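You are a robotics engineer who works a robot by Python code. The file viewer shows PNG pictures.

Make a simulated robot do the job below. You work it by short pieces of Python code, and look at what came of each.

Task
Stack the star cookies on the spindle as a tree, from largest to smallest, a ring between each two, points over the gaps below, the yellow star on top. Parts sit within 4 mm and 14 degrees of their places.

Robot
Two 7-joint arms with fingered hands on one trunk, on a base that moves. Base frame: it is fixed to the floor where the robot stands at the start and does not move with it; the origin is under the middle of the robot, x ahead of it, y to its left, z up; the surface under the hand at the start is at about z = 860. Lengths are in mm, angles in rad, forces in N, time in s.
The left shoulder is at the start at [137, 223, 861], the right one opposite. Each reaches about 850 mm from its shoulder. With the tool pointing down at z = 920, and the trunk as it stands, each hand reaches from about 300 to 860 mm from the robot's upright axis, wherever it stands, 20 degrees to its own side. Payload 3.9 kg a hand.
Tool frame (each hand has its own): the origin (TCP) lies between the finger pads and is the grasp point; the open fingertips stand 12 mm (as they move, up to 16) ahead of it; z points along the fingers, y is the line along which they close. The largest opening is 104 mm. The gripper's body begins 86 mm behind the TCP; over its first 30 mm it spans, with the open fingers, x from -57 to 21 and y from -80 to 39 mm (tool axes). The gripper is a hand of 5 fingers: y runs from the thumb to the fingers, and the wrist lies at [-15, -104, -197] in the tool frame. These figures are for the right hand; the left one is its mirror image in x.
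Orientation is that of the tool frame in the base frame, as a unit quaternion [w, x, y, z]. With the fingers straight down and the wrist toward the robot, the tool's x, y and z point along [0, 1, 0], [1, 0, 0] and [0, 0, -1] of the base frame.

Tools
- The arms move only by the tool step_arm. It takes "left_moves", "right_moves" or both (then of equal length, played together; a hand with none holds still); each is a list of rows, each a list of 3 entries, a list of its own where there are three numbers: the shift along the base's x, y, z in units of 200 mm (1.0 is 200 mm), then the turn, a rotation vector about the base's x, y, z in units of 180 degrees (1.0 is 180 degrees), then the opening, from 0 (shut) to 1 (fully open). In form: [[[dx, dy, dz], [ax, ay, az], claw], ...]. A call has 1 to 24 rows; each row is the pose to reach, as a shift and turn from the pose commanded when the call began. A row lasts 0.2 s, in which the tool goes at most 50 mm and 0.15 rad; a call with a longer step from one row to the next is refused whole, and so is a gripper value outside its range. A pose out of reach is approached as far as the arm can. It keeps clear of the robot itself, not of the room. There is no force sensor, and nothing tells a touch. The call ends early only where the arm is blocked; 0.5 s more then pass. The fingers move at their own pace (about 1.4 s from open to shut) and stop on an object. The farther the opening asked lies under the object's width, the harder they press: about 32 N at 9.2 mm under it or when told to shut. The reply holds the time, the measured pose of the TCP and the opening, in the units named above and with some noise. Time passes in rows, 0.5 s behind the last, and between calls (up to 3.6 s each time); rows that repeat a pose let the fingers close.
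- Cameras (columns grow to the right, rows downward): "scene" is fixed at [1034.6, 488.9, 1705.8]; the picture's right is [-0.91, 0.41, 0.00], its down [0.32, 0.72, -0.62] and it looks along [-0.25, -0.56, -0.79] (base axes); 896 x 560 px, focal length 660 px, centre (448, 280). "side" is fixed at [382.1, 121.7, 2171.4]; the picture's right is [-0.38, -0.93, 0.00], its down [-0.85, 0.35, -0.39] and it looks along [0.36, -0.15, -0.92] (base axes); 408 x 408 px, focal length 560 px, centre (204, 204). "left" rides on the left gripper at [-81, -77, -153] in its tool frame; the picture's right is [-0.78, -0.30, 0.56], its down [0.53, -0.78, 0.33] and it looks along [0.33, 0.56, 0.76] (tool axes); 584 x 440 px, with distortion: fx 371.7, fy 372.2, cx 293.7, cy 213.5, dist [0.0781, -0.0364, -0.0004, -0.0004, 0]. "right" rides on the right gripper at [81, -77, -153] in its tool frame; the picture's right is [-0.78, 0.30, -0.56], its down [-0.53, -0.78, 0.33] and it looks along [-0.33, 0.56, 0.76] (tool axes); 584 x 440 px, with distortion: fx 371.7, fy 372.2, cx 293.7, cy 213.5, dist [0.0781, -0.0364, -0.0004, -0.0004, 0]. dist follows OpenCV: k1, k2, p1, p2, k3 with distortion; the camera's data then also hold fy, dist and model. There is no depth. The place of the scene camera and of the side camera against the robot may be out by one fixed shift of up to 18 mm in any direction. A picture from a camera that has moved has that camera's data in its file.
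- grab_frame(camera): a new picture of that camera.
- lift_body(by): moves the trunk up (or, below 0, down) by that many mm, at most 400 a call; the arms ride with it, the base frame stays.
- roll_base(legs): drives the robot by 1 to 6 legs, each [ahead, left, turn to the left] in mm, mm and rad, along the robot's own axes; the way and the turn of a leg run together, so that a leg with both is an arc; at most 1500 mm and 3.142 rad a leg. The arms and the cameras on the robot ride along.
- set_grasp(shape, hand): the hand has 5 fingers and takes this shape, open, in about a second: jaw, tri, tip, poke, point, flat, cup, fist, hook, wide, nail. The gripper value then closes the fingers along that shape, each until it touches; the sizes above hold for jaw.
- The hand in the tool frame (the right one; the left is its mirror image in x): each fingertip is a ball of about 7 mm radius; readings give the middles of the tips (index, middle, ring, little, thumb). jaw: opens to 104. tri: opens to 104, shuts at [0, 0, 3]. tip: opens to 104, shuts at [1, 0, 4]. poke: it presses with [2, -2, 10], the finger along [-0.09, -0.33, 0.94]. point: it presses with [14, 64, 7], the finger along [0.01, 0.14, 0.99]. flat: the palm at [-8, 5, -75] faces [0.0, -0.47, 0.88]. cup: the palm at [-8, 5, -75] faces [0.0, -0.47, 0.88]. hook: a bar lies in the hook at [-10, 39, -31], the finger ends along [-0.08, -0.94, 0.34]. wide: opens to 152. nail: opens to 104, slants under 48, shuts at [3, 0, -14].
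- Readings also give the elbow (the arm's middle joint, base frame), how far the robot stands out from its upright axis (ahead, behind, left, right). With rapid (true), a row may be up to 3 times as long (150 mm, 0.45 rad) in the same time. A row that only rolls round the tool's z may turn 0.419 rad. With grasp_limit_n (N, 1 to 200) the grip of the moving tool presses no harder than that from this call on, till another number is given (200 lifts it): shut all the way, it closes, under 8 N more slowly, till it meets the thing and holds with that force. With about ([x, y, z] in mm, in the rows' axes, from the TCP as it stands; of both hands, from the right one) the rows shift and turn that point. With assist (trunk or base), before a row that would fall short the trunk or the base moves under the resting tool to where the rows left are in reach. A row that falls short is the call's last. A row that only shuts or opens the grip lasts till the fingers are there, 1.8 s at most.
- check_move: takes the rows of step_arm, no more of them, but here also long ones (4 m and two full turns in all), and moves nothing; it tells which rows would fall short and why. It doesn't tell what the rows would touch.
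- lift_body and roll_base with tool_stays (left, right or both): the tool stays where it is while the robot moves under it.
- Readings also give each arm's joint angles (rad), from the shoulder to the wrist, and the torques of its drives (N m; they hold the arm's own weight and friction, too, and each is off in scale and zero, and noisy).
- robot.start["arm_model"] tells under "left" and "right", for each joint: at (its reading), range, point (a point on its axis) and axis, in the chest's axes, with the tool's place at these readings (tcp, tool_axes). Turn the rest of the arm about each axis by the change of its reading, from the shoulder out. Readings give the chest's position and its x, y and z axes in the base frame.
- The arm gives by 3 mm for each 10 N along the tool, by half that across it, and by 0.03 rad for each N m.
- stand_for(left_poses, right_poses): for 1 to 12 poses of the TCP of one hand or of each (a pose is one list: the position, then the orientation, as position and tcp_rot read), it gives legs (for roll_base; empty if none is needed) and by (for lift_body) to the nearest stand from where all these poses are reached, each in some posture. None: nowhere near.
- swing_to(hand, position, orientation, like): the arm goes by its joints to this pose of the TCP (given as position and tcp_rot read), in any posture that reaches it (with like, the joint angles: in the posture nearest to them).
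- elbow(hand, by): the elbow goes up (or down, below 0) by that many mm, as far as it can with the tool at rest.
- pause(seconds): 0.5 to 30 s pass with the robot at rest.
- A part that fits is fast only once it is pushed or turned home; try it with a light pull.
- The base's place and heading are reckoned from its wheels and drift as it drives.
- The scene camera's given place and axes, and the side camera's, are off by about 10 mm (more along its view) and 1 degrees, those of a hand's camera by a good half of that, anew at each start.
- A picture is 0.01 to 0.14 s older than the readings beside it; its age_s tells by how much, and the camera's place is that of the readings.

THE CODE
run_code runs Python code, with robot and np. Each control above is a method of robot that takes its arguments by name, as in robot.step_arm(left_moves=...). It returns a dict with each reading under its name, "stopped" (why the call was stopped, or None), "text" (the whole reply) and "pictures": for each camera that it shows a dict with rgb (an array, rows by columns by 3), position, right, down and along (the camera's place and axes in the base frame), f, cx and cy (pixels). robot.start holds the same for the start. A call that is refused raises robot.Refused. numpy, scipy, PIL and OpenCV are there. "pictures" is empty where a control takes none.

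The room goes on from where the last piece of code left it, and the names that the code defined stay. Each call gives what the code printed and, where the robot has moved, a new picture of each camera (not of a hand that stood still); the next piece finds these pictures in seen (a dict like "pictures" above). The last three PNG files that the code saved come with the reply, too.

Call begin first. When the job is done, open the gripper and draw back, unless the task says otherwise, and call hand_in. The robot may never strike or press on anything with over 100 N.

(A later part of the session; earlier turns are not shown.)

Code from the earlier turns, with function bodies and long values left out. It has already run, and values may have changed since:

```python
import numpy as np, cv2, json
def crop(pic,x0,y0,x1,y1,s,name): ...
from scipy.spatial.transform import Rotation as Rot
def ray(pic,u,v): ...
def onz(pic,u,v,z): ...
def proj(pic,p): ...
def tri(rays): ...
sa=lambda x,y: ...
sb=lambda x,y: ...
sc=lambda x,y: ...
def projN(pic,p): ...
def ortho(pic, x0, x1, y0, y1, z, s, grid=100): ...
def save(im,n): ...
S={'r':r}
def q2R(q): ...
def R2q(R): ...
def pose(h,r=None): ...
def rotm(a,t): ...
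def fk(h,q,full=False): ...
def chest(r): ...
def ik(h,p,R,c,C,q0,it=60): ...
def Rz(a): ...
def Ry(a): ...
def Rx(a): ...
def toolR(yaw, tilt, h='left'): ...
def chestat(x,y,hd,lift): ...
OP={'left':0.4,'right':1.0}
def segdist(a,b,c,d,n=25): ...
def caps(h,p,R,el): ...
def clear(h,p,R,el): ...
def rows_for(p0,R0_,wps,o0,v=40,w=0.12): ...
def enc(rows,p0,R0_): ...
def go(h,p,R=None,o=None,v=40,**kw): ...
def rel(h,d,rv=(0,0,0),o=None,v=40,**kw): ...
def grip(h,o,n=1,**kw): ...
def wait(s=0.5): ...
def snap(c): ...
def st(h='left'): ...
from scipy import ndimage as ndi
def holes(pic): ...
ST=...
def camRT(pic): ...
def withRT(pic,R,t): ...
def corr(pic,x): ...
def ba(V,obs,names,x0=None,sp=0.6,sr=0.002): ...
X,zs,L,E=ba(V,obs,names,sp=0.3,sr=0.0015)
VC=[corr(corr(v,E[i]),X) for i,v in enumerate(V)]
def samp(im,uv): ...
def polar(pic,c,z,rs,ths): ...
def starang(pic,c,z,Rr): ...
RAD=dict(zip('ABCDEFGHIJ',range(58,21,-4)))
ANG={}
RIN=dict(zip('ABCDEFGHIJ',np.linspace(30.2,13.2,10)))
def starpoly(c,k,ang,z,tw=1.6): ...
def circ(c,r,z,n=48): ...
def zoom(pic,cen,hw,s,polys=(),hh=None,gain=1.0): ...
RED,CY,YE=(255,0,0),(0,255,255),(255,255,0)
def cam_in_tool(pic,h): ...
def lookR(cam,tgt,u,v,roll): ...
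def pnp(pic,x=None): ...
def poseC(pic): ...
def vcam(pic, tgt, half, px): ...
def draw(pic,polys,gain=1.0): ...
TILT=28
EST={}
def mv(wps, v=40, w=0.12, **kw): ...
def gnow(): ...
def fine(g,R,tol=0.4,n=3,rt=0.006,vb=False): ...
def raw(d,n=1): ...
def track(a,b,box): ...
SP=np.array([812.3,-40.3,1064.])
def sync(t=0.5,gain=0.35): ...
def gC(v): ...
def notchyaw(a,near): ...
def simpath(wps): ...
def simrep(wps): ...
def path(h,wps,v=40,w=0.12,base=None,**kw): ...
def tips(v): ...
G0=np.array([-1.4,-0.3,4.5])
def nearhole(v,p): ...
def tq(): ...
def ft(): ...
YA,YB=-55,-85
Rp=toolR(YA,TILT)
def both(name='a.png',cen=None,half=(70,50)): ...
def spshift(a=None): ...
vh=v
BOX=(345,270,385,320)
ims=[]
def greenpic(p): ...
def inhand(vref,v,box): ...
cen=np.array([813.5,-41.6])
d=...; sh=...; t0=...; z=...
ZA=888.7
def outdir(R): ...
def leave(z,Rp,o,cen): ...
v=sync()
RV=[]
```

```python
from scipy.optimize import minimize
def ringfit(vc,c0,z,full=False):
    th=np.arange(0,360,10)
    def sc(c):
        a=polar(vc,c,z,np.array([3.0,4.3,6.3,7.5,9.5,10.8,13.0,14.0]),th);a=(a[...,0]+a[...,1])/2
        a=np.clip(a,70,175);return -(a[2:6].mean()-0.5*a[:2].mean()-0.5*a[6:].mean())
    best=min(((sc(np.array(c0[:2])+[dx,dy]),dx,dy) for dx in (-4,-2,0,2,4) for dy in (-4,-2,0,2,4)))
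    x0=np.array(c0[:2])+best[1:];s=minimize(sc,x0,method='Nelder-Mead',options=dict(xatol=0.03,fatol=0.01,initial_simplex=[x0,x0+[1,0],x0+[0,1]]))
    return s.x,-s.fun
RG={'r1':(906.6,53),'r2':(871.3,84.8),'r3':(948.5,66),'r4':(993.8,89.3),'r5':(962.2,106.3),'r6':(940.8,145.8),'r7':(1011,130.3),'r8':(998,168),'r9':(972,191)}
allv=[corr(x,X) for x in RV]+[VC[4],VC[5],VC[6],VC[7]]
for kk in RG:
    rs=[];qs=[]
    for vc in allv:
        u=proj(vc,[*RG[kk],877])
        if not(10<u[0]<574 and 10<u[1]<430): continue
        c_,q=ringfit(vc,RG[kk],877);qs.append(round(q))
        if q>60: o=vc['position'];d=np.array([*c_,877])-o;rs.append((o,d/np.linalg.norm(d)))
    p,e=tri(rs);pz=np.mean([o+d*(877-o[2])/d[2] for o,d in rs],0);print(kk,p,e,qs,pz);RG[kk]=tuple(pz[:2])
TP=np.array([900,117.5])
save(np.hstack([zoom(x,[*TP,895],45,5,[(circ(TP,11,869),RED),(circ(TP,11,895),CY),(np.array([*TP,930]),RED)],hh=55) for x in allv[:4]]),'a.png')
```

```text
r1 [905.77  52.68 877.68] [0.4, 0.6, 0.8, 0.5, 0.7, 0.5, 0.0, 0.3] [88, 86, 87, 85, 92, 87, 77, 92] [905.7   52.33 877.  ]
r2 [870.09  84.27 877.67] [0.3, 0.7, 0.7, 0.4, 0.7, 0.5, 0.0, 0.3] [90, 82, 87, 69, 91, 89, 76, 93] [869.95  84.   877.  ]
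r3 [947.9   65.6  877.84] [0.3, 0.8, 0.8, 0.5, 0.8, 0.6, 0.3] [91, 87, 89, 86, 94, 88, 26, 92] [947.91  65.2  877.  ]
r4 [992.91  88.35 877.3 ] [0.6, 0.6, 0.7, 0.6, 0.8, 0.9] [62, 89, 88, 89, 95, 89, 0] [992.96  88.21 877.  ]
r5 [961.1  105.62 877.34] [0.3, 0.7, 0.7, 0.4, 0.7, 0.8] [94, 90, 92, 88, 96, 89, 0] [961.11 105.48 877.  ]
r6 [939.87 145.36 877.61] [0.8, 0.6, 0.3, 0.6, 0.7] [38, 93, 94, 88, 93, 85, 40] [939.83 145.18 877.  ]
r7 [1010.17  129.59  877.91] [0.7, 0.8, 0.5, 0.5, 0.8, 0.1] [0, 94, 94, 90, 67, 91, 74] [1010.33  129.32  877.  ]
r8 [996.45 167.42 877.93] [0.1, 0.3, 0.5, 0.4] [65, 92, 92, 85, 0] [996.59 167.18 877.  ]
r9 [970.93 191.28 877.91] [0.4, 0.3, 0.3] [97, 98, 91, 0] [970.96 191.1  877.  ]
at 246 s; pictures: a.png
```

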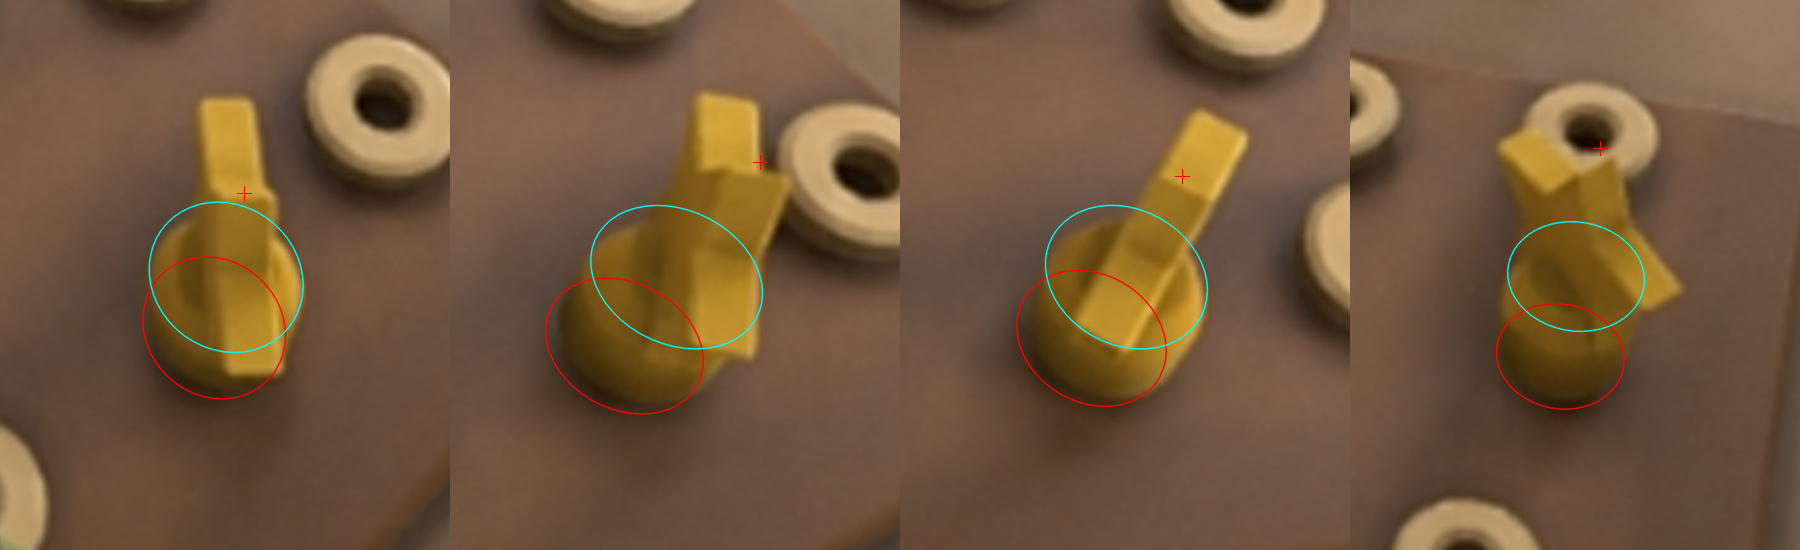

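```python
TP=np.array([899,117.])
def handpts(w):
    ch=[[((0,w,3.5),7.5),((0,w+9,-17),8.5),((0,w+15,-42),10),((0,22,-85),13)],
        [((0,-w,3.5),8),((0,-w-9,-22),11),((0,-w-10,-52),13),((-3,-45,-100),22)],
        [((10,-4,-47),8),((10,0,-33),9),((14,25,-32),10),((17,25,-80),12)],
        [((25,-7,-55),8),((27,-2,-40),9),((31,22,-38),10),((34,22,-80),12)],
        [((37,-8,-62),8),((42,0,-48),9),((48,18,-46),10),((48,18,-85),12),((40,-40,-105),18)]]
    out=[]
    for c_ in ch:
        for (a,ra),(b,rb) in zip(c_[:-1],c_[1:]):
            for t in np.linspace(0,1,8): out.append([*(np.array(a)*(1-t)+np.array(b)*t+[-1.4,0,1]),ra*(1-t)+rb*t])
    return np.array(out)
def cyl_d(P_,c,r,ztop): return np.hypot(np.maximum(np.hypot(P_[:,0]-c[0],P_[:,1]-c[1])-r,0),np.maximum(P_[:,2]-ztop,0))
def pickclear(g,R,w,skip,rings,stars,top=True):
    H=handpts(w);P_=np.array(g)+(H[:,:3]-G0)@R.T;o={}
    for kk in rings:
        if kk!=skip:o[kk]=(cyl_d(P_,RG[kk],12,878)-H[:,3]).min()
    for kk in stars:
        if kk!=skip:
            pl=starpoly(ST[kk],kk,ANG[kk],0)[:,:2].astype(np.float32)
            d=np.array([max(0,-cv2.pointPolygonTest(pl,(float(x),float(y)),True)) for x,y in P_[:,:2]])
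            o[kk]=(np.hypot(d,np.maximum(P_[:,2]-878,0))-H[:,3]).min()
    if top:
        q=np.abs(P_-[*TP,895]);q[:,2]=P_[:,2]-929;q=np.maximum(q-[4,20,0],0)
        o['top']=min((cyl_d(P_,TP,11,895)-H[:,3]).min(),(np.linalg.norm(q,axis=1)-H[:,3]).min())
    kk=min(o,key=o.get);return kk,round(o[kk])
RINGS=list(RG);STARS=list('BCDEFGHIJ')
left=list(RG)
print('   ',list(range(-135,-14,15)))
for kk in ['r7','r8','r9','r4','r6','r5','r3','r1','r2']:
    print(kk,[pickclear([*RG[kk],878],toolR(y,TILT),24,kk,left,STARS) for y in range(-135,-14,15)]);left.remove(kk)
left=list(STARS)
for kk in STARS:
    y0=notchyaw(ANG[kk],-50);print(kk,[(round(y),pickclear([*ST[kk],878],toolR(y,TILT),RIN[kk]+15,kk,RINGS,left)) for y in (y0-60,y0,y0+60)]);left.remove(kk)
```

```text
[-135, -120, -105, -90, -75, -60, -45, -30, -15]
r7 [('r4', 2), ('r4', 0), ('r4', 1), ('r8', 0), ('r8', -3), ('r8', -4), ('r8', -1), ('r8', 4), ('r8', 10)]
r8 [('r6', 20), ('r9', 18), ('r9', 12), ('r9', 6), ('r9', 0), ('r9', -6), ('r9', -8), ('r9', -7), ('r9', -3)]
r9 [('r6', 9), ('r6', 10), ('r6', 14), ('r6', 18), ('r6', 24), ('r6', 30), ('r6', 37), ('r6', 39), ('r6', 33)]
r4 [('r3', 9), ('r3', 13), ('r5', 18), ('r5', 12), ('r5', 6), ('r5', 0), ('r5', -5), ('r5', -7), ('r5', -6)]
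r6 [('top', 5), ('top', 11), ('r5', 9), ('r5', 4), ('r5', 1), ('r5', 0), ('r5', 3), ('r5', 8), ('top', 12)]
r5 [('r3', 2), ('r3', -2), ('r3', -2), ('r3', 1), ('r3', 6), ('r3', 12), ('r3', 19), ('top', 21), ('top', 13)]
r3 [('r1', 6), ('r1', 12), ('r1', 18), ('r1', 24), ('r1', 30), ('top', 25), ('top', 18), ('top', 12), ('top', 5)]
r1 [('top', 26), ('top', 20), ('top', 15), ('top', 8), ('top', 1), ('top', -6), ('top', -11), ('top', -7), ('top', 1)]
r2 [('top', -11), ('top', -12), ('top', -13), ('top', -13), ('top', -7), ('top', -8), ('top', -9), ('top', -10), ('top', -10)]
B [(-109, ('E', 73)), (-49, ('E', 39)), (11, ('E', 40))]
C [(-116, ('I', 18)), (-56, ('G', 50)), (4, ('D', 27))]
D [(-89, ('G', 21)), (-29, ('G', 16)), (31, ('J', 24))]
E [(-84, ('H', 9)), (-24, ('H', 13)), (36, ('H', 13))]
F [(-110, ('J', 10)), (-50, ('J', 25)), (10, ('H', 3))]
G [(-102, ('I', 103)), (-42, ('r7', 84)), (18, ('r7', 73))]
H [(-113, ('J', 66)), (-53, ('J', 52)), (7, ('J', 58))]
I [(-115, ('J', 163)), (-55, ('J', 135)), (5, ('J', 109))]
J [(-134, ('r4', 79)), (-74, ('r4', 57)), (-14, ('r4', 46))]
at 246 s; pictures: none, as the robot has not moved
```

```python
def bestring():
    best=None
    for kk in RINGS:
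        for y in range(-110,-39,5):
            c_=pickclear([*RG[kk],878],toolR(y,TILT),24,kk,RINGS,STARS,top=True)[1];s=min(c_,16)-0.03*abs(y+75)
            if best is None or s>best[0]: best=(s,kk,y,c_)
    return best[1:]
def measure(v,kk):
    vc=corr(v,X)
    if kk in RG:
        c_,q=ringfit(vc,RG[kk],877.3)
        return (c_ if q>55 else None)
    h=nearhole(v,[*ST[kk],zs]);return None if h is None else onz(vc,h[0],h[1],zs)[:2]
def approach(kk,yaw,o):
    R=toolR(yaw,TILT);c_=np.array(RG[kk] if kk in RG else ST[kk]);g=gnow()
    w=[]
    if g[2]<975:w.append(([g[0],g[1],980],EST['left'][1],OP['left']))
    mv(w+[([*c_,985],R,o),([*c_,900],R,o,20)]);v=sync();m=measure(v,kk)
    t1=gnow()[:2]+m-gC(v)[:2] if m is not None else c_
    if np.linalg.norm(t1-c_)>6: raise RuntimeError('target off %s'%(t1-c_))
    mv([([*t1,888],R,o)],v=6);v=sync();m2=measure(v,kk)
    t2=gnow()[:2]+m2-gC(v)[:2] if m2 is not None else t1
    t=(t1+t2)/2;print(kk,'aim',t1-c_,t2-c_,'elbow',S['r']['left_elbow']);return t,R
def touch(t,R,o,z0=881.5,z1=876,step=1.0):
    mv([([*t,z0+1.5],R,o)],v=3);v0=sync(gain=0);t0=tq();z=z0-1
    while True:
        mv([([*t,z],R,o)],v=3);v=sync(0,gain=0);d=t0-tq()
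        print('  z',z,'stated',gC(v)[2].round(1),'dtq',d[[0,2,5]])
        if d[5]>0.17 or (d[0]>1.2 and d[2]>0.6) or z<=z1: return z
        z-=step
def closeup(t,R,z,F=6):
    grip('left',0.0,grasp_limit_n=F);va=sync(0.5,gain=0)
    mv([([*t,z+8],R,0,3),([*t,z+25],R,0,8)]);v=sync();print('width',va['r']['left_width'],S['r']['left_width'],ft().ravel());return va,v
kk,yaw,c_=bestring();print(kk,yaw,c_)
t,R=approach(kk,yaw,0.34);z=touch(t,R,0.34);v=S['v'];print(ft().ravel(),measure(v,kk)-gC(v)[:2])
save(zoom(v,(300,285),70,6),'a.png')
```

```text
r1 -100 13
r1 aim [ 0.03 -0.  ] [-0.09 -0.28] elbow [888.7, 400.3, 1105.3]
  z 880.5 stated 879.4 dtq [ 0.19  0.12 -0.04]
  z 879.5 stated 879.9 dtq [-0.48 -0.09 -0.02]
  z 878.5 stated 879.8 dtq [1.49 1.33 0.3 ]
[ -0.8  24.7   3.7   0.1 -25.    2.5] [-0.55 -0.45]
at 254 s; pictures: scene, left, side, a.png
```

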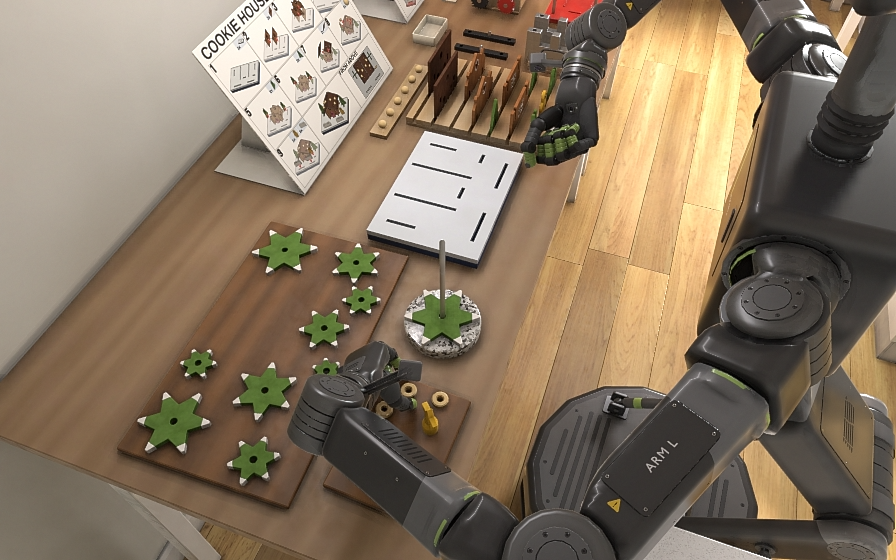

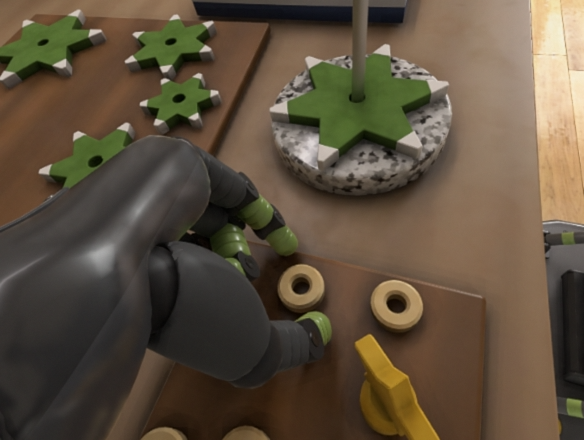

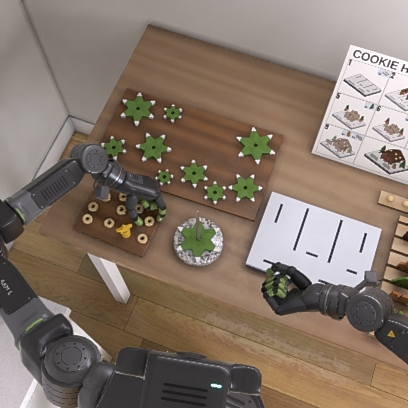

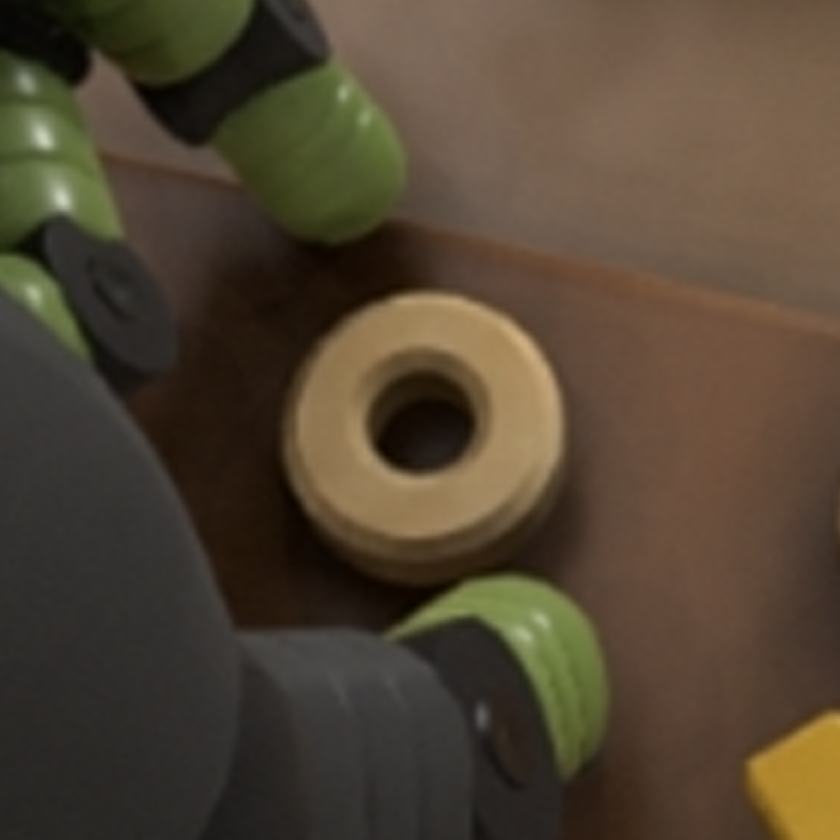

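```python
va,v=closeup(t,R,z,5)
save(np.hstack([zoom(x,(300,285),60,6) for x in (va,v)]),'a.png')
```

```text
width 21.6 24.0 [ -0.1  17.1   3.   -1.3 -18.1   1.8]
at 258 s; pictures: scene, left, side, a.png
```

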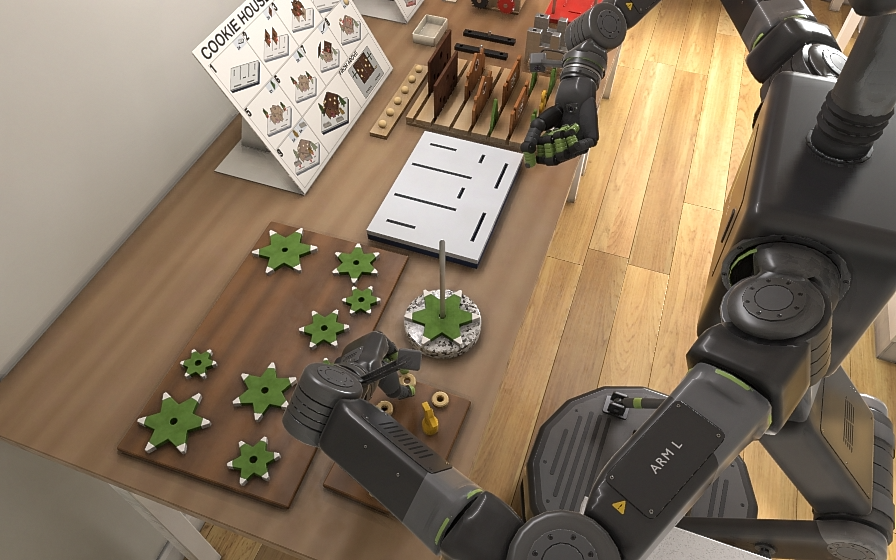

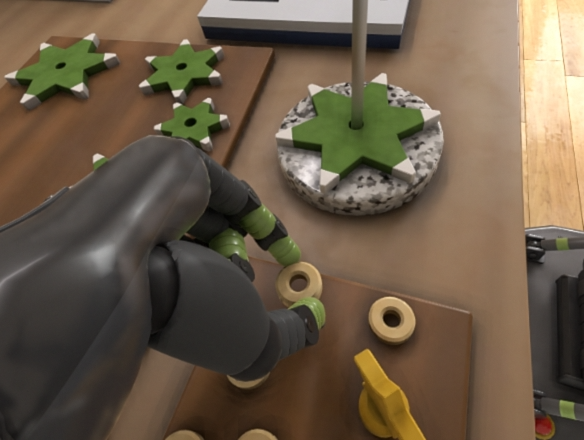

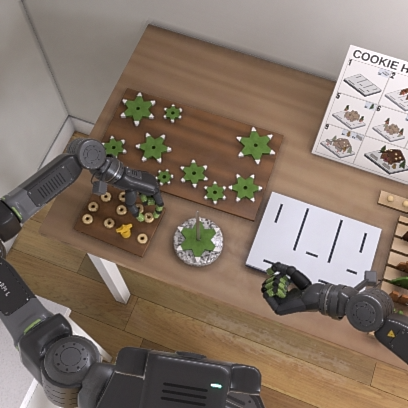

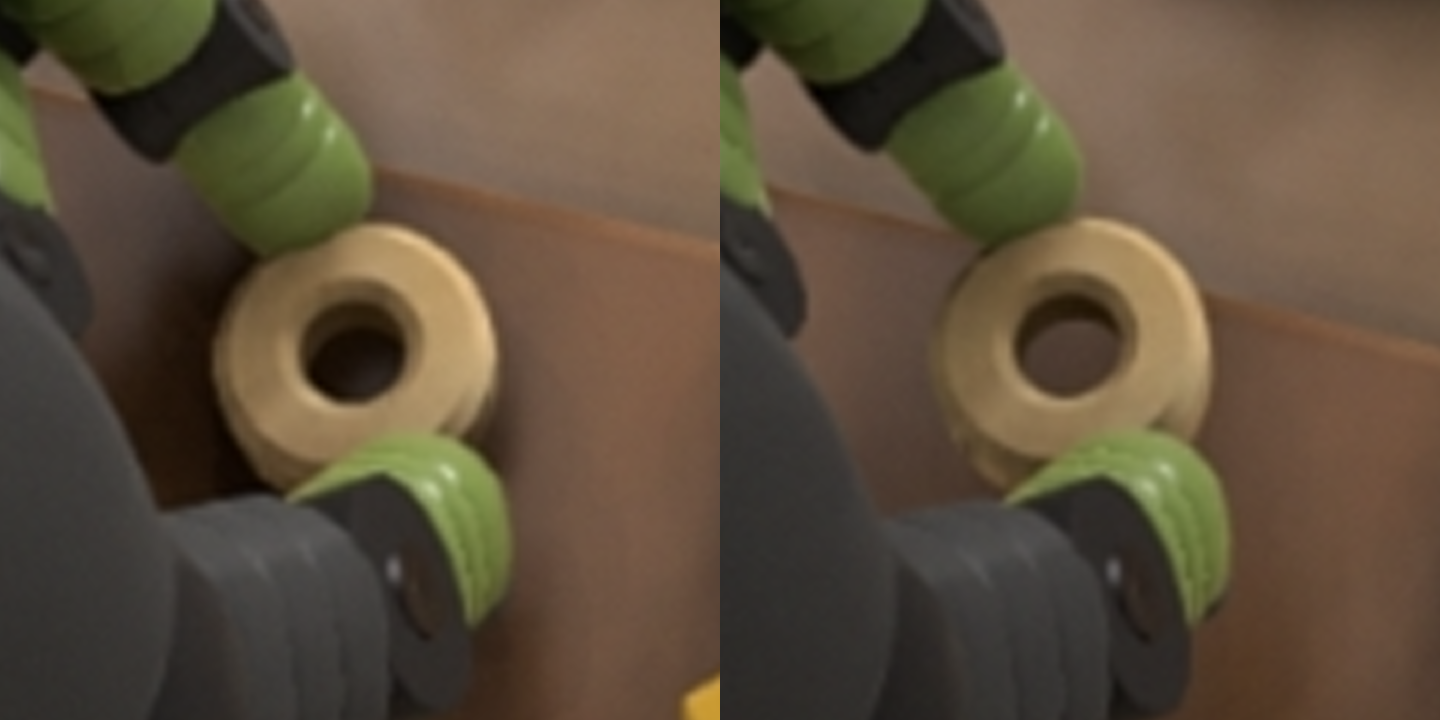

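```python
def holefit(v,kk):
    # centre (world xy, stated frame) of the held part's hole on its top face
    vc=corr(v,X);g=gC(v);z=g[2]-1.2;th=np.arange(0,360,6)
    if kk in RG:
        def sc(c):
            a=polar(vc,c,z,np.array([4.0,4.6,6.6,7.4,9.6,10.3,12.8,13.4]),th)
            f=np.clip((a[...,0]+a[...,1]-2*a[...,2]-45)/45,0,1)*np.clip((a[...,0]-a[...,1])/10,0,1)*np.clip((a[...,0]-90)/40,0,1)
            return -(f[2:6].mean()-0.5*f[:2].mean()-0.5*f[6:].mean())
    else:
        def sc(c):
            a=polar(vc,c,z,np.array([4.0,4.5,5.5,6.0]),th);ref=np.median(polar(vc,g,z,np.array([9.]),th)[0,:,1])
            f=np.clip((a[...,1]-a[...,0])/(0.2*ref),0,1)*np.clip((a[...,1]/ref-0.55)/0.35,0,1)
            return -(f[2:].mean()-f[:2].mean())
    best=min((sc(g[:2]+[dx,dy]),dx,dy) for dx in np.arange(-4,4.1,1) for dy in np.arange(-4,4.1,1))
    x0=g[:2]+best[1:];s=minimize(sc,x0,method='Nelder-Mead',options=dict(xatol=0.03,fatol=1e-3,initial_simplex=[x0,x0+[.5,0],x0+[0,.5]]))
    return s.x-g[:2],-s.fun,proj(vc,[*s.x,z])
def tipfind(v,uv):
    B=ndi.gaussian_filter(v['rgb'][...,2].astype(float),0.8);yy,xx=np.mgrid[:440,:584]
    m=np.hypot(xx-uv[0],yy-uv[1])<11;b=np.where(m,B,0);j,i=np.unravel_index(b.argmax(),b.shape)
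    w=np.clip(B-0.8*B[j,i],0,None)*(np.hypot(xx-i,yy-j)<3.5);cy,cx=ndi.center_of_mass(w)
    return np.array([cx,cy]),B[j,i]
def tiperr(v,kk,zc):
    off,q,uv=holefit(v,kk);tu,b=tipfind(v,uv);vc=corr(v,X);g=gC(v)
    e=onz(vc,*tu,g[2]+(1063.3-zc))[:2]-(g[:2]+off)
    print('  hole off',off,'q %.2f'%q,'tip-hole',e,'bright',round(b));return e,b,off,uv,tu
def carry(kk,yaw):
    Rp=toolR(yaw,TILT);g=gnow();R=EST['left'][1]
    dv=g[:2]-SP[:2];D=np.linalg.norm(dv);mid=SP[:2]+dv/D*min(D,170)
    Rm=Rot.from_rotvec(Rot.from_matrix(Rp@R.T).as_rotvec()*0.6).as_matrix()@R
    mv([([g[0],g[1],965],R,0,20),([*mid,1105],Rm,0),([*SP[:2],1105],Rp,0,25),([*SP[:2],1086],Rp,0,10)],v=32)
    v=sync(0.5,0.5);off,q,uv=holefit(v,kk);print('  held',off,'q %.2f'%q,S['r']['left_width'])
    if q<0.45: raise RuntimeError('hole not seen')
    cen=SP[:2]-off;mv([([*cen,1078],Rp,0)],v=4);sync();return cen,Rp
def look(v,uv,tu,cen3):
    a=snap('right');A=draw(vcam(a,cen3,(60,35),6),[],1.3);B=zoom(v,(300,285),26.25,8,gain=1.3)
    for u,col in ((uv,CY),(tu,RED)):
        if u is not None: cv2.drawMarker(B,tuple(int(round(x)) for x in (u-[300,285]+26.25)*8),col,cv2.MARKER_CROSS,12,1)
    return np.hstack([A,B])
RINGS.remove(kk)
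cen,Rp=carry(kk,YA);ims=[look(S['v'],None,None,SP)]
mv([([*cen,1070],Rp,0)],v=2.5);v=sync(gain=0);e,b,off,uv,tu=tiperr(v,kk,1070);ims.append(look(v,uv,tu,SP));save(np.vstack(ims),'a.png')
```

```text
held [ 1.26 -1.81] q 0.71 24.0
  hole off [ 1.07 -1.84] q 0.79 tip-hole [ 1.31 -1.81] bright 145
at 265 s; pictures: scene, left, side, a.png
```

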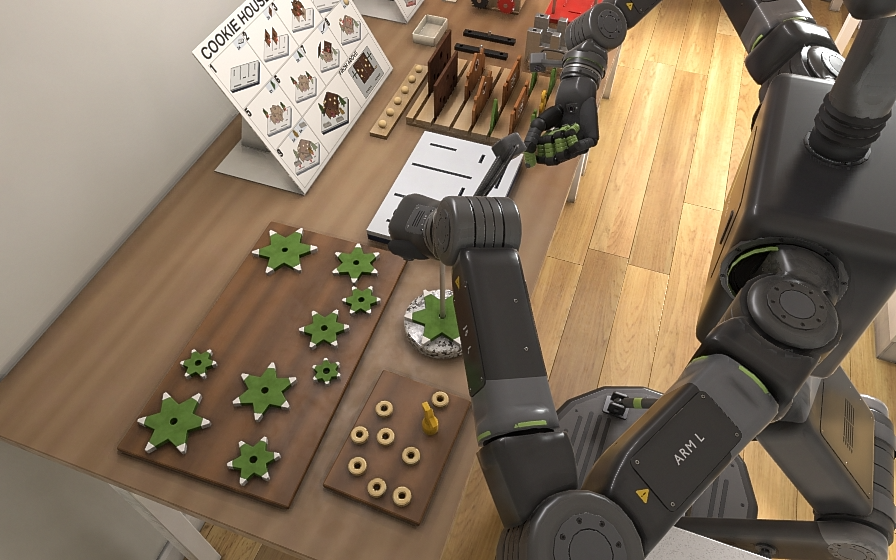

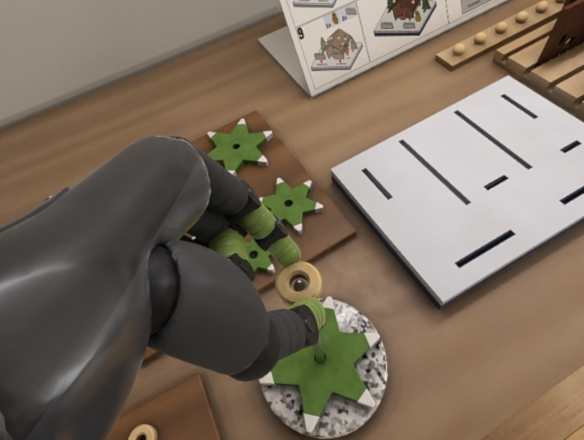

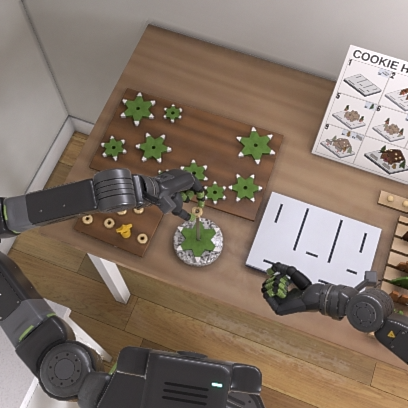

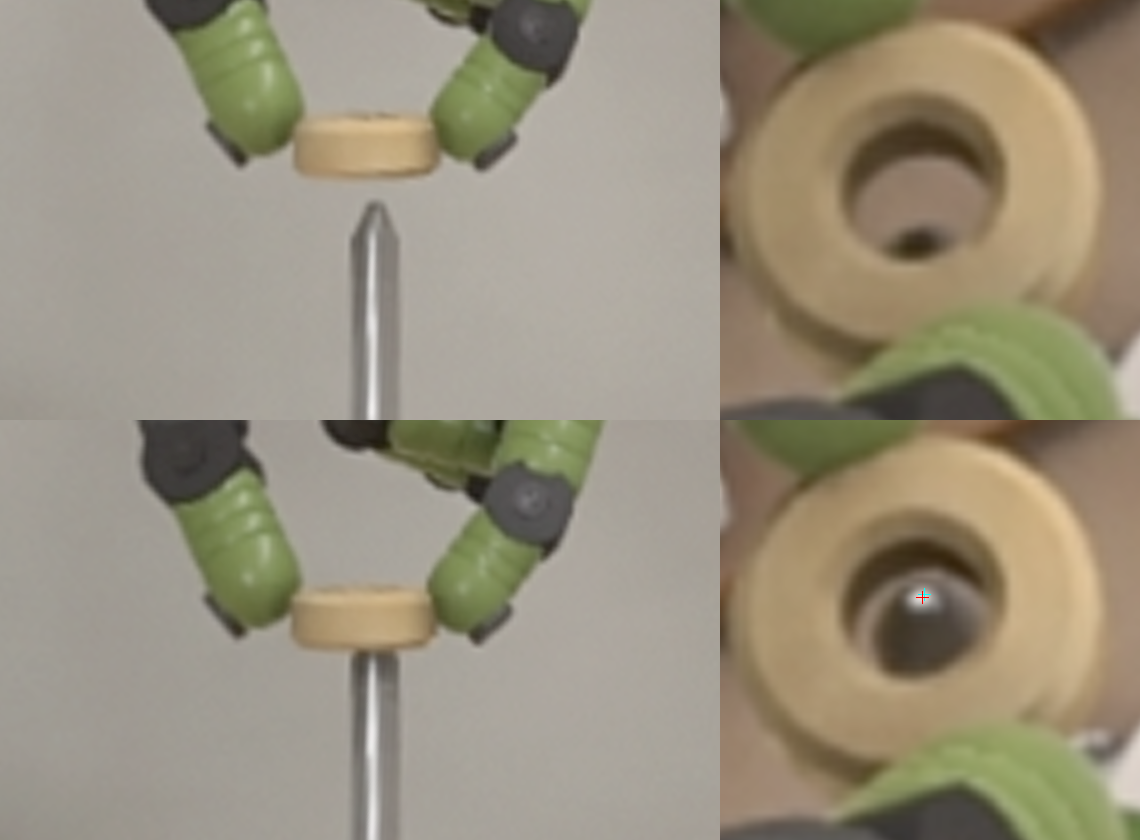

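```python
cen=cen+0.85*e;SP[:2]=(813.3,-41.8)
def descend(cen,Rp,zexp,ims):
    mv([([*cen,1066],Rp,0,2),([*cen,1052],Rp,0,3)]);v=sync(0,gain=0);ims.append(look(v,None,None,[*cen,1055]))
    if zexp+8<1050:
        mv([([*cen,zexp+8],Rp,0,7)]);v=sync(0.5,gain=0);ims.append(look(v,None,None,[*cen,zexp+8]))
    mv([([*cen,zexp+3.5],Rp,0,3)]);sync(0.5,gain=0);t0=tq();z=zexp+1.5
    while True:
        mv([([*cen,z],Rp,0)],v=3);v=sync(0,gain=0);d=t0-tq();print('  z',round(z,1),'stated',gC(v).round(1),'dtq',d[[0,2,5]])
        if d[5]>0.17 or (d[0]>1.0 and d[2]>0.7) or z<=zexp-2.4: break
        z-=1.0
    ims.append(look(v,None,None,[*cen,z]));return z
ims=[];z=descend(cen,Rp,ZA+9,ims);save(np.vstack(ims),'a.png');print(S['r']['left_width'])
```

```text
z 899.2 stated [810.6 -39.3 898.2] dtq [0.61 0.34 0.07]
  z 898.2 stated [811.3 -39.4 898.1] dtq [0.33 0.61 0.13]
  z 897.2 stated [811.5 -39.5 898. ] dtq [1.39 1.   0.12]
23.6
at 275 s; pictures: scene, left, side, a.png
```

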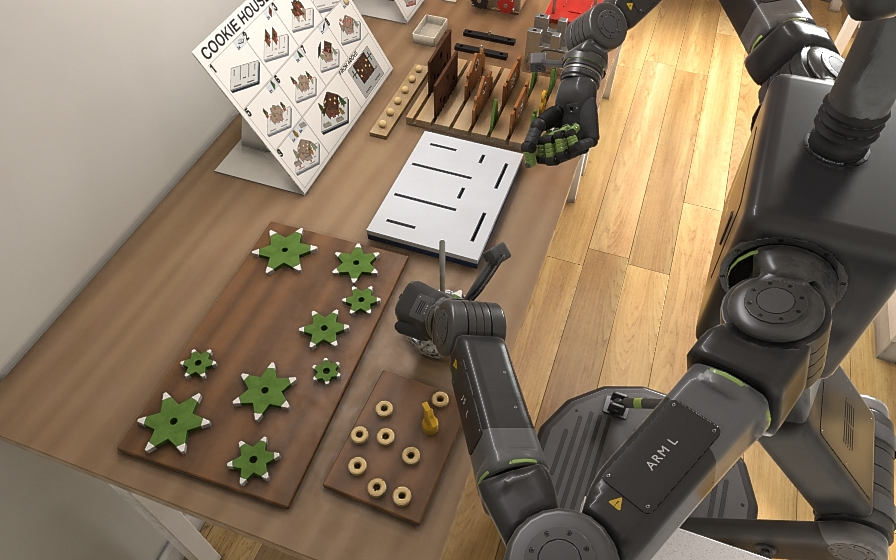

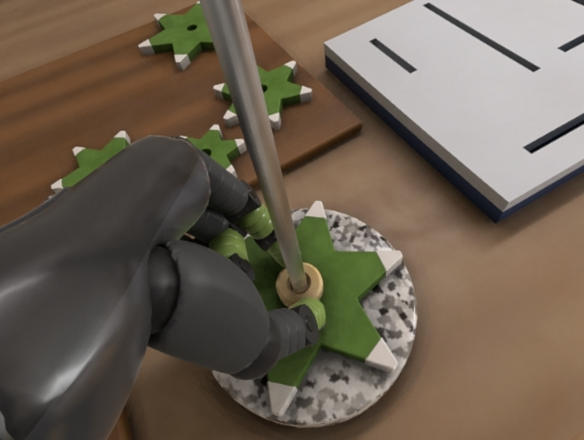

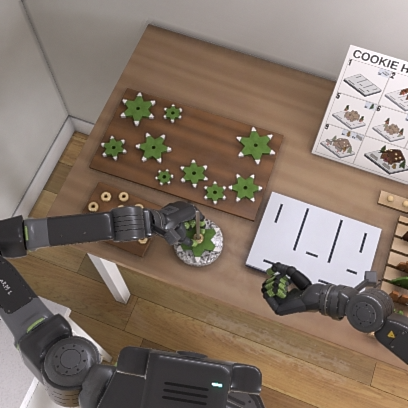

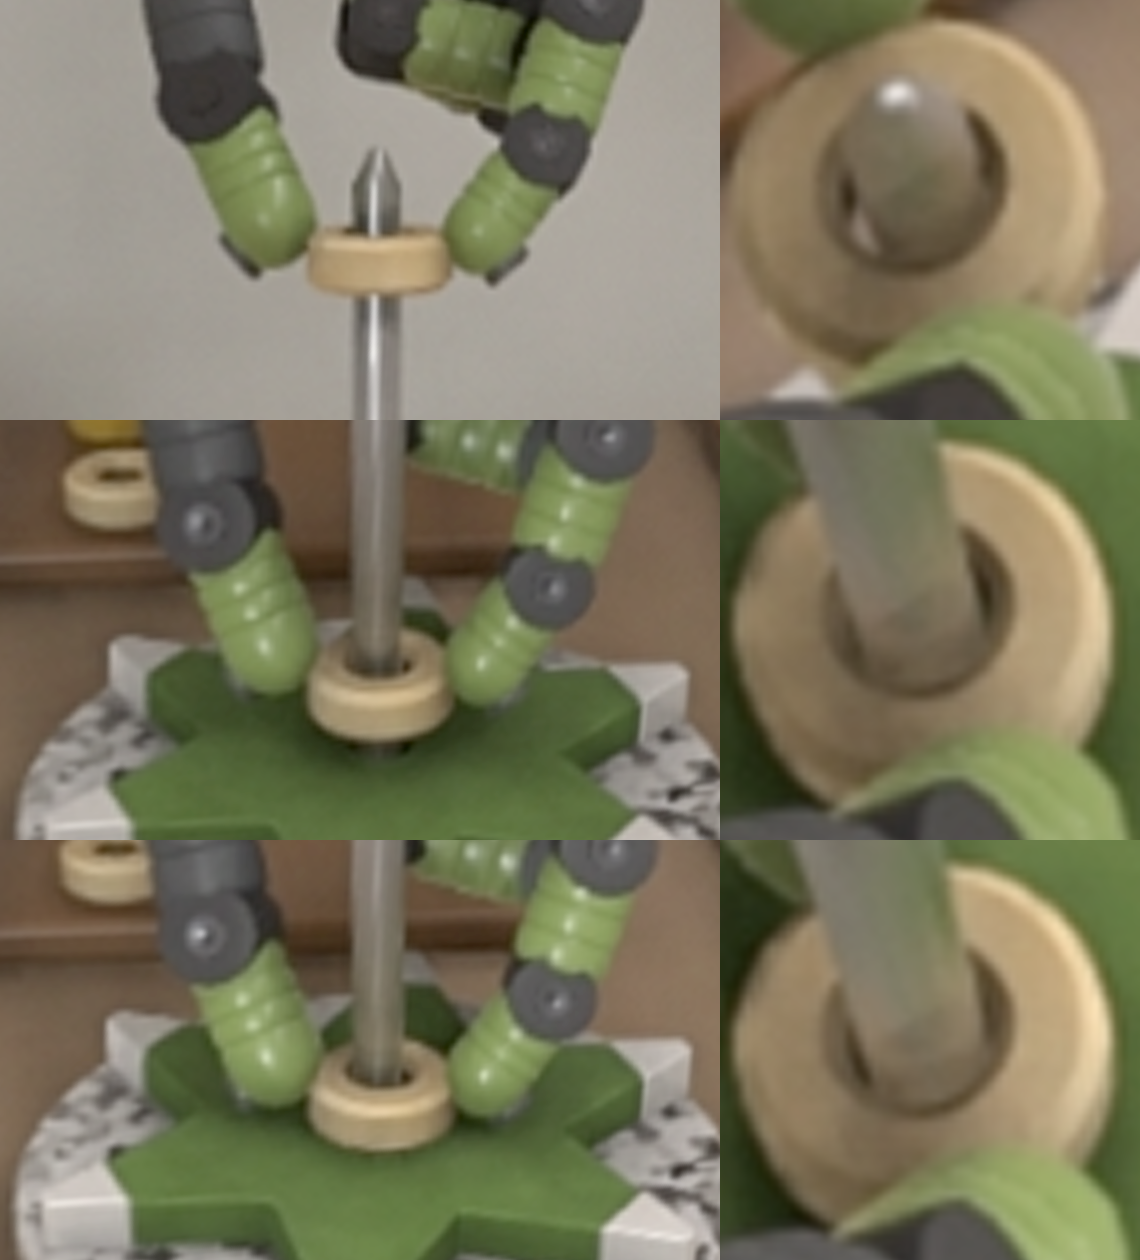

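```python
def release(z,Rp,o,cen):
    mv([([*cen,z+1.3],Rp,0)],v=3);leave(z+1.3,Rp,o,cen)
def ostar(kk): return float(np.clip((2*RIN[kk]+3.5+13)/104,0.3,1))
def precheck(kk,yaw):
    R=toolR(yaw,TILT);c_=RG[kk] if kk in RG else ST[kk];g=np.array([*c_,878]);p=g-R@G0
    c,C=chest(S['r']);q,e,mg,el=ik('left',p,R,c,C,np.array([1.4,0.9,-1.3,1.3,1.3,-1.1,0.3]),40)
    cl=clear('left',p,R,el);print(kk,'yaw',round(yaw,1),'ik %.3f margin %.2f'%(e,mg),'elbow',el.round(),cl)
    if e>0.003 or min(cl.values())<40: raise RuntimeError('no room')
def pickstar(kk,near):
    yaw=notchyaw(ANG[kk],near);precheck(kk,yaw);o=ostar(kk)
    t,R=approach(kk,yaw,o);z=touch(t,R,o);va,v=closeup(t,R,z,6);st()
    if abs(S['r']['left_width']-2*RIN[kk])>7: raise RuntimeError('not held')
    STARS.remove(kk);return va,v
release(z,Rp,0.34,cen);ZL=[('A',ZA),('r1',898.3)]
va,v=pickstar('B',-50)
save(np.hstack([zoom(x,(310,285),110,3,hh=120) for x in (va,v)]),'a.png')
```

```text
B yaw -48.6 ik 0.000 margin 0.62 elbow [ 854.  131. 1065.] {'fore': 69, 'wrist': 165, 'cam': 165, 'hand': 228}
B aim [ 0.17 -0.78] [ 1.06 -0.96] elbow [871.3, 137.6, 1086.4]
  z 880.5 stated 880.2 dtq [ 0.79 -0.48 -0.12]
  z 879.5 stated 878.0 dtq [ 0.64 -0.37 -0.09]
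  z 878.5 stated 877.1 dtq [ 0.74 -0.48 -0.06]
  z 877.5 stated 876.8 dtq [ 2.07 -0.02  0.07]
  z 876.5 stated 877.3 dtq [3.47 0.96 0.5 ]
width 57.6 55.8 [  0.8  31.5   3.1  -0.7 -39.3   3.4]
left [ 997.8 -275.8  904.9] w 55.8 q [ 1.43  0.4  -1.39  0.75  1.62 -0.75  0.36] el [869.0, 140.0, 1095.1] chest [394.4, 166.2, 1154.0] {'fore': 80, 'wrist': 164, 'cam': 166, 'hand': 226}
at 291 s; pictures: scene, left, side, a.png
```

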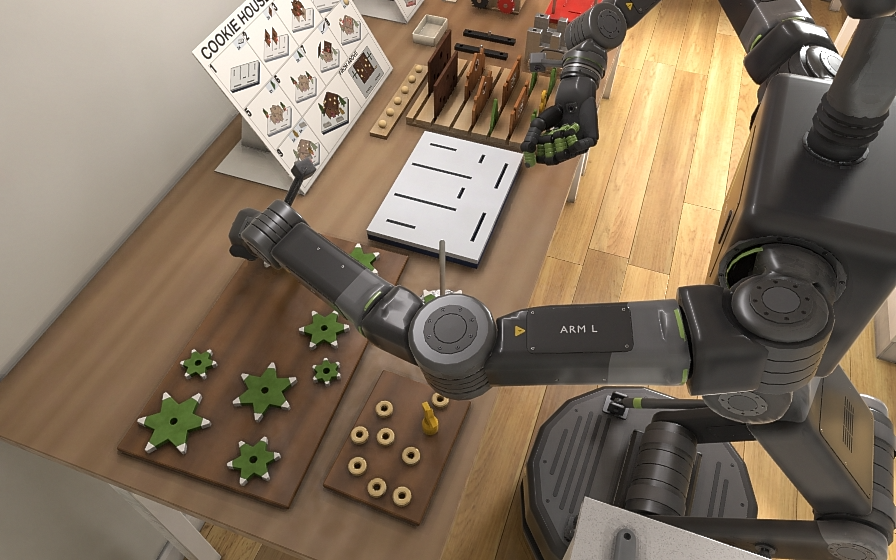

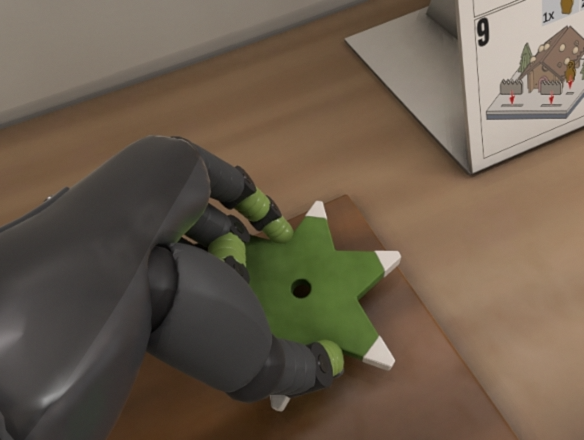

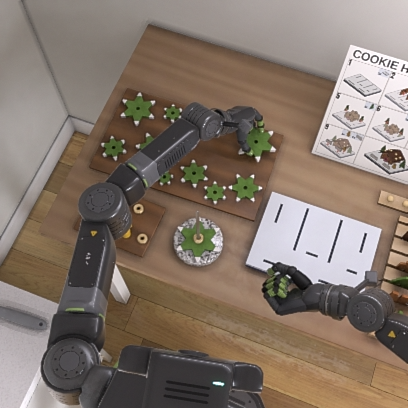

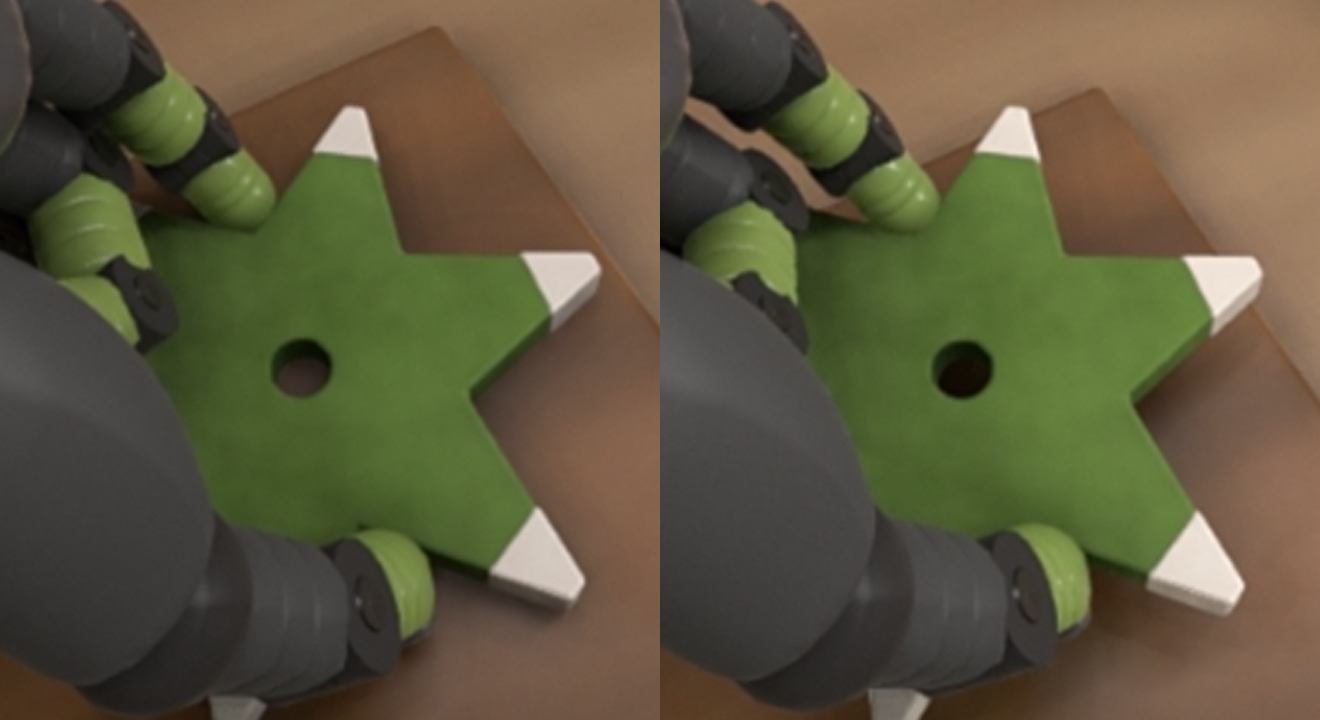

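```python
def whiteang(vc,c,z,kk,vis=None):
    # turn of a star from its white points
    Rr=RAD[kk];ths=np.arange(0,360,0.5);a=polar(vc,c,z,np.linspace(0.84*Rr,0.93*Rr,4),ths)
    m=np.clip((a.min(-1)-110)/50,0,1).mean(0);f=(m*np.exp(6j*np.radians(ths))).sum()
    return np.degrees(np.angle(f))/6%60,abs(f)/max(m.sum(),1)
print('A on spindle',[starang(corr(x,X),SP,888,58) for x in (RV[0],RV[3])])
def heldang(v,kk):
    off,q,uv=holefit(v,kk);g=gC(v);R=poseC(v)[1];yaw=np.degrees(np.arctan2(R[1,1],R[0,1]))
    a,q=whiteang(corr(v,X),g[:2]+off,g[2]-1.2,kk);return (a-yaw)%60-30,q
print('B in hand',heldang(v,'B'))
def thread(kk,yaw,ims):
    cen,Rp=carry(kk,yaw);ims.append(look(S['v'],None,None,SP))
    mv([([*cen,1070],Rp,0)],v=2.5);v=sync(gain=0);e,b,off,uv,tu=tiperr(v,kk,1070);ims.append(look(v,uv,tu,SP))
    return cen,Rp,e,b
ims=[];cen,Rp,e,b=thread('B',YB,ims);save(np.vstack(ims),'a.png')
```

```text
A on spindle [(np.float64(35.47649091988491), np.float64(0.6381149843122577)), (np.float64(35.469522904675586), np.float64(0.6077668702500657))]
B in hand (np.float64(-0.49390985914445196), np.float64(0.9237638965876632))
  held [0.62 1.04] q 0.58 53.7
  hole off [0.81 1.91] q 0.65 tip-hole [-1.84 -0.39] bright 136
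at 299 s; pictures: scene, left, side, a.png
```

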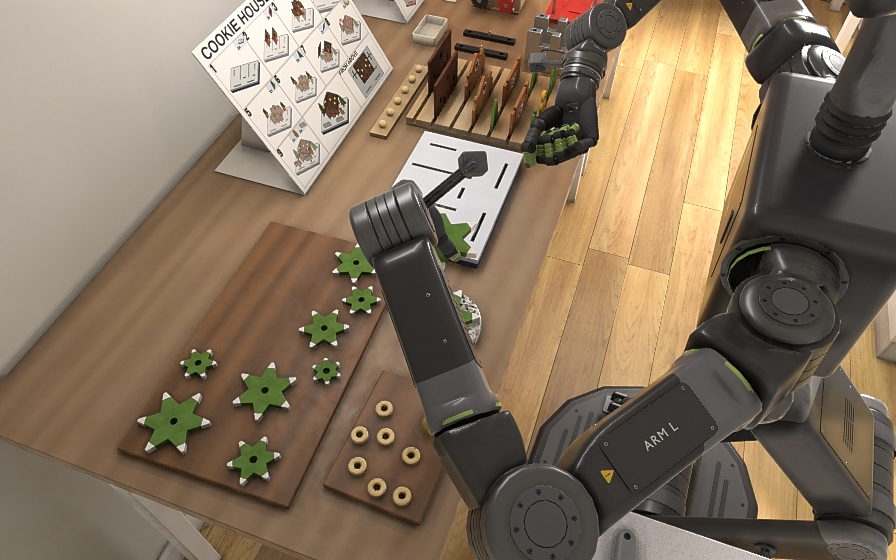

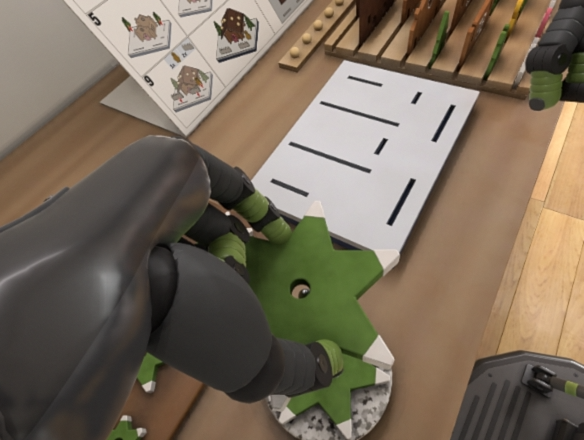

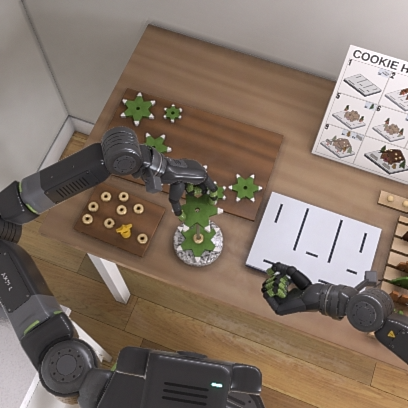

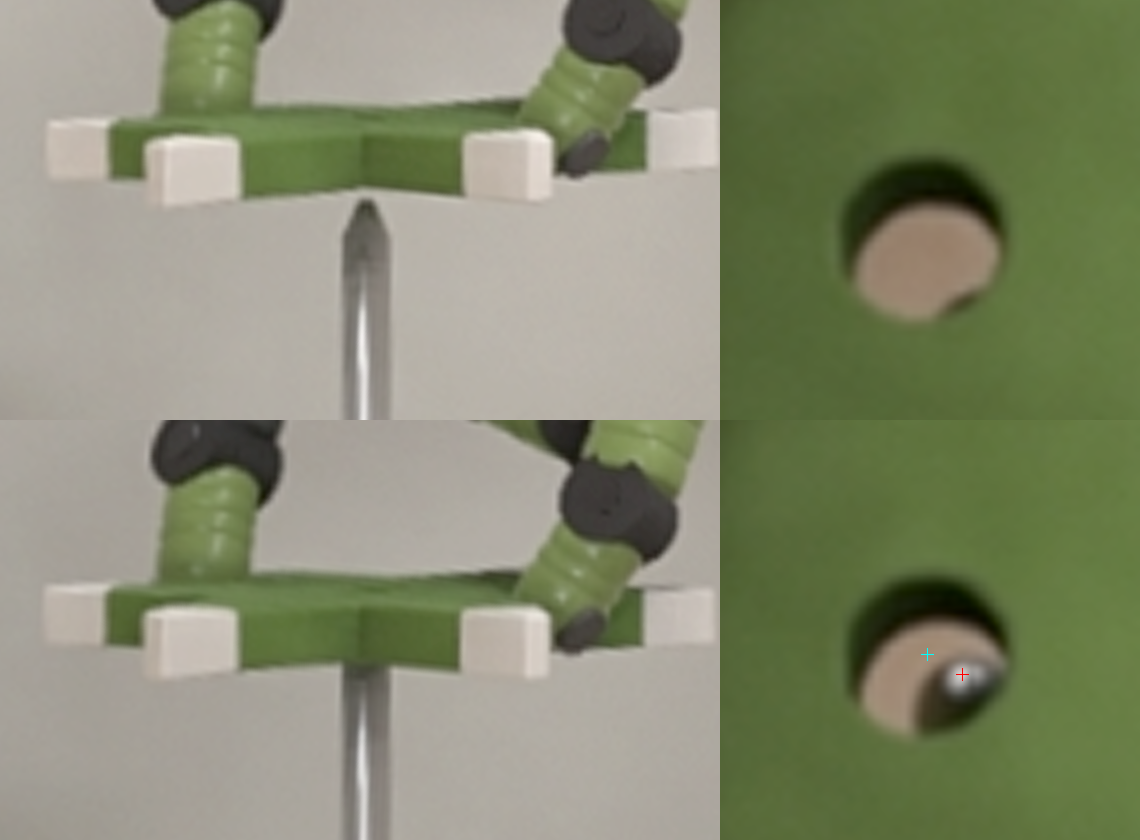

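```python
holefit0=holefit
def holefit(v,kk):
    off,q,uv=holefit0(v,kk)
    if kk in RG: return off,q,uv
    vc=corr(v,X);g=gC(v);z=g[2]-1.2;c_=g[:2]+off
    for it in range(3):
        xs=np.arange(-9,9.01,0.25);A,B=np.meshgrid(xs,xs,indexing='ij');rr=np.hypot(A,B)
        im=samp(v['rgb'],projN(vc,np.stack([c_[0]+A,c_[1]+B,np.full_like(A,z)],-1)))
        m=(rr>7)&(rr<9);M=np.stack([np.ones_like(A),A,B],-1);co=np.linalg.lstsq(M[m],im[m],rcond=None)[0]
        d=np.linalg.norm(im-M@co,axis=-1);b=ndi.binary_opening((d>22)&(rr<7),iterations=2)
        if b.sum()<300: return off,0,uv
        hull=cv2.convexHull(np.argwhere(b).astype(np.int32));mm=cv2.moments(hull)
        c_=c_+np.array([mm['m10'],mm['m01']])/mm['m00']*0.25-9
    rad=np.sqrt(mm['m00']/np.pi)*0.25
    return c_-g[:2],1-abs(rad-5.1)/2,proj(vc,[*c_,z])
e,b,off,uv,tu=tiperr(S['v'],'B',1070)
cen=cen+0.85*e;ims=[];z=descend(cen,Rp,898.3+9,ims);save(np.vstack(ims),'a.png');print(S['r']['left_width'],cen)
```

```text
hole off [0.78 1.83] q 0.76 tip-hole [-1.81 -0.32] bright 136
  z 908.8 stated [810.1 -41.8 908.3] dtq [-0.11  0.21 -0.14]
  z 907.8 stated [811.2 -42.4 907. ] dtq [0.19 0.48 0.09]
  z 906.8 stated [811.5 -43.7 906.7] dtq [0.52 1.05 0.2 ]
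52.4 [811.14 -43.12]
at 309 s; pictures: scene, left, side, a.png
```

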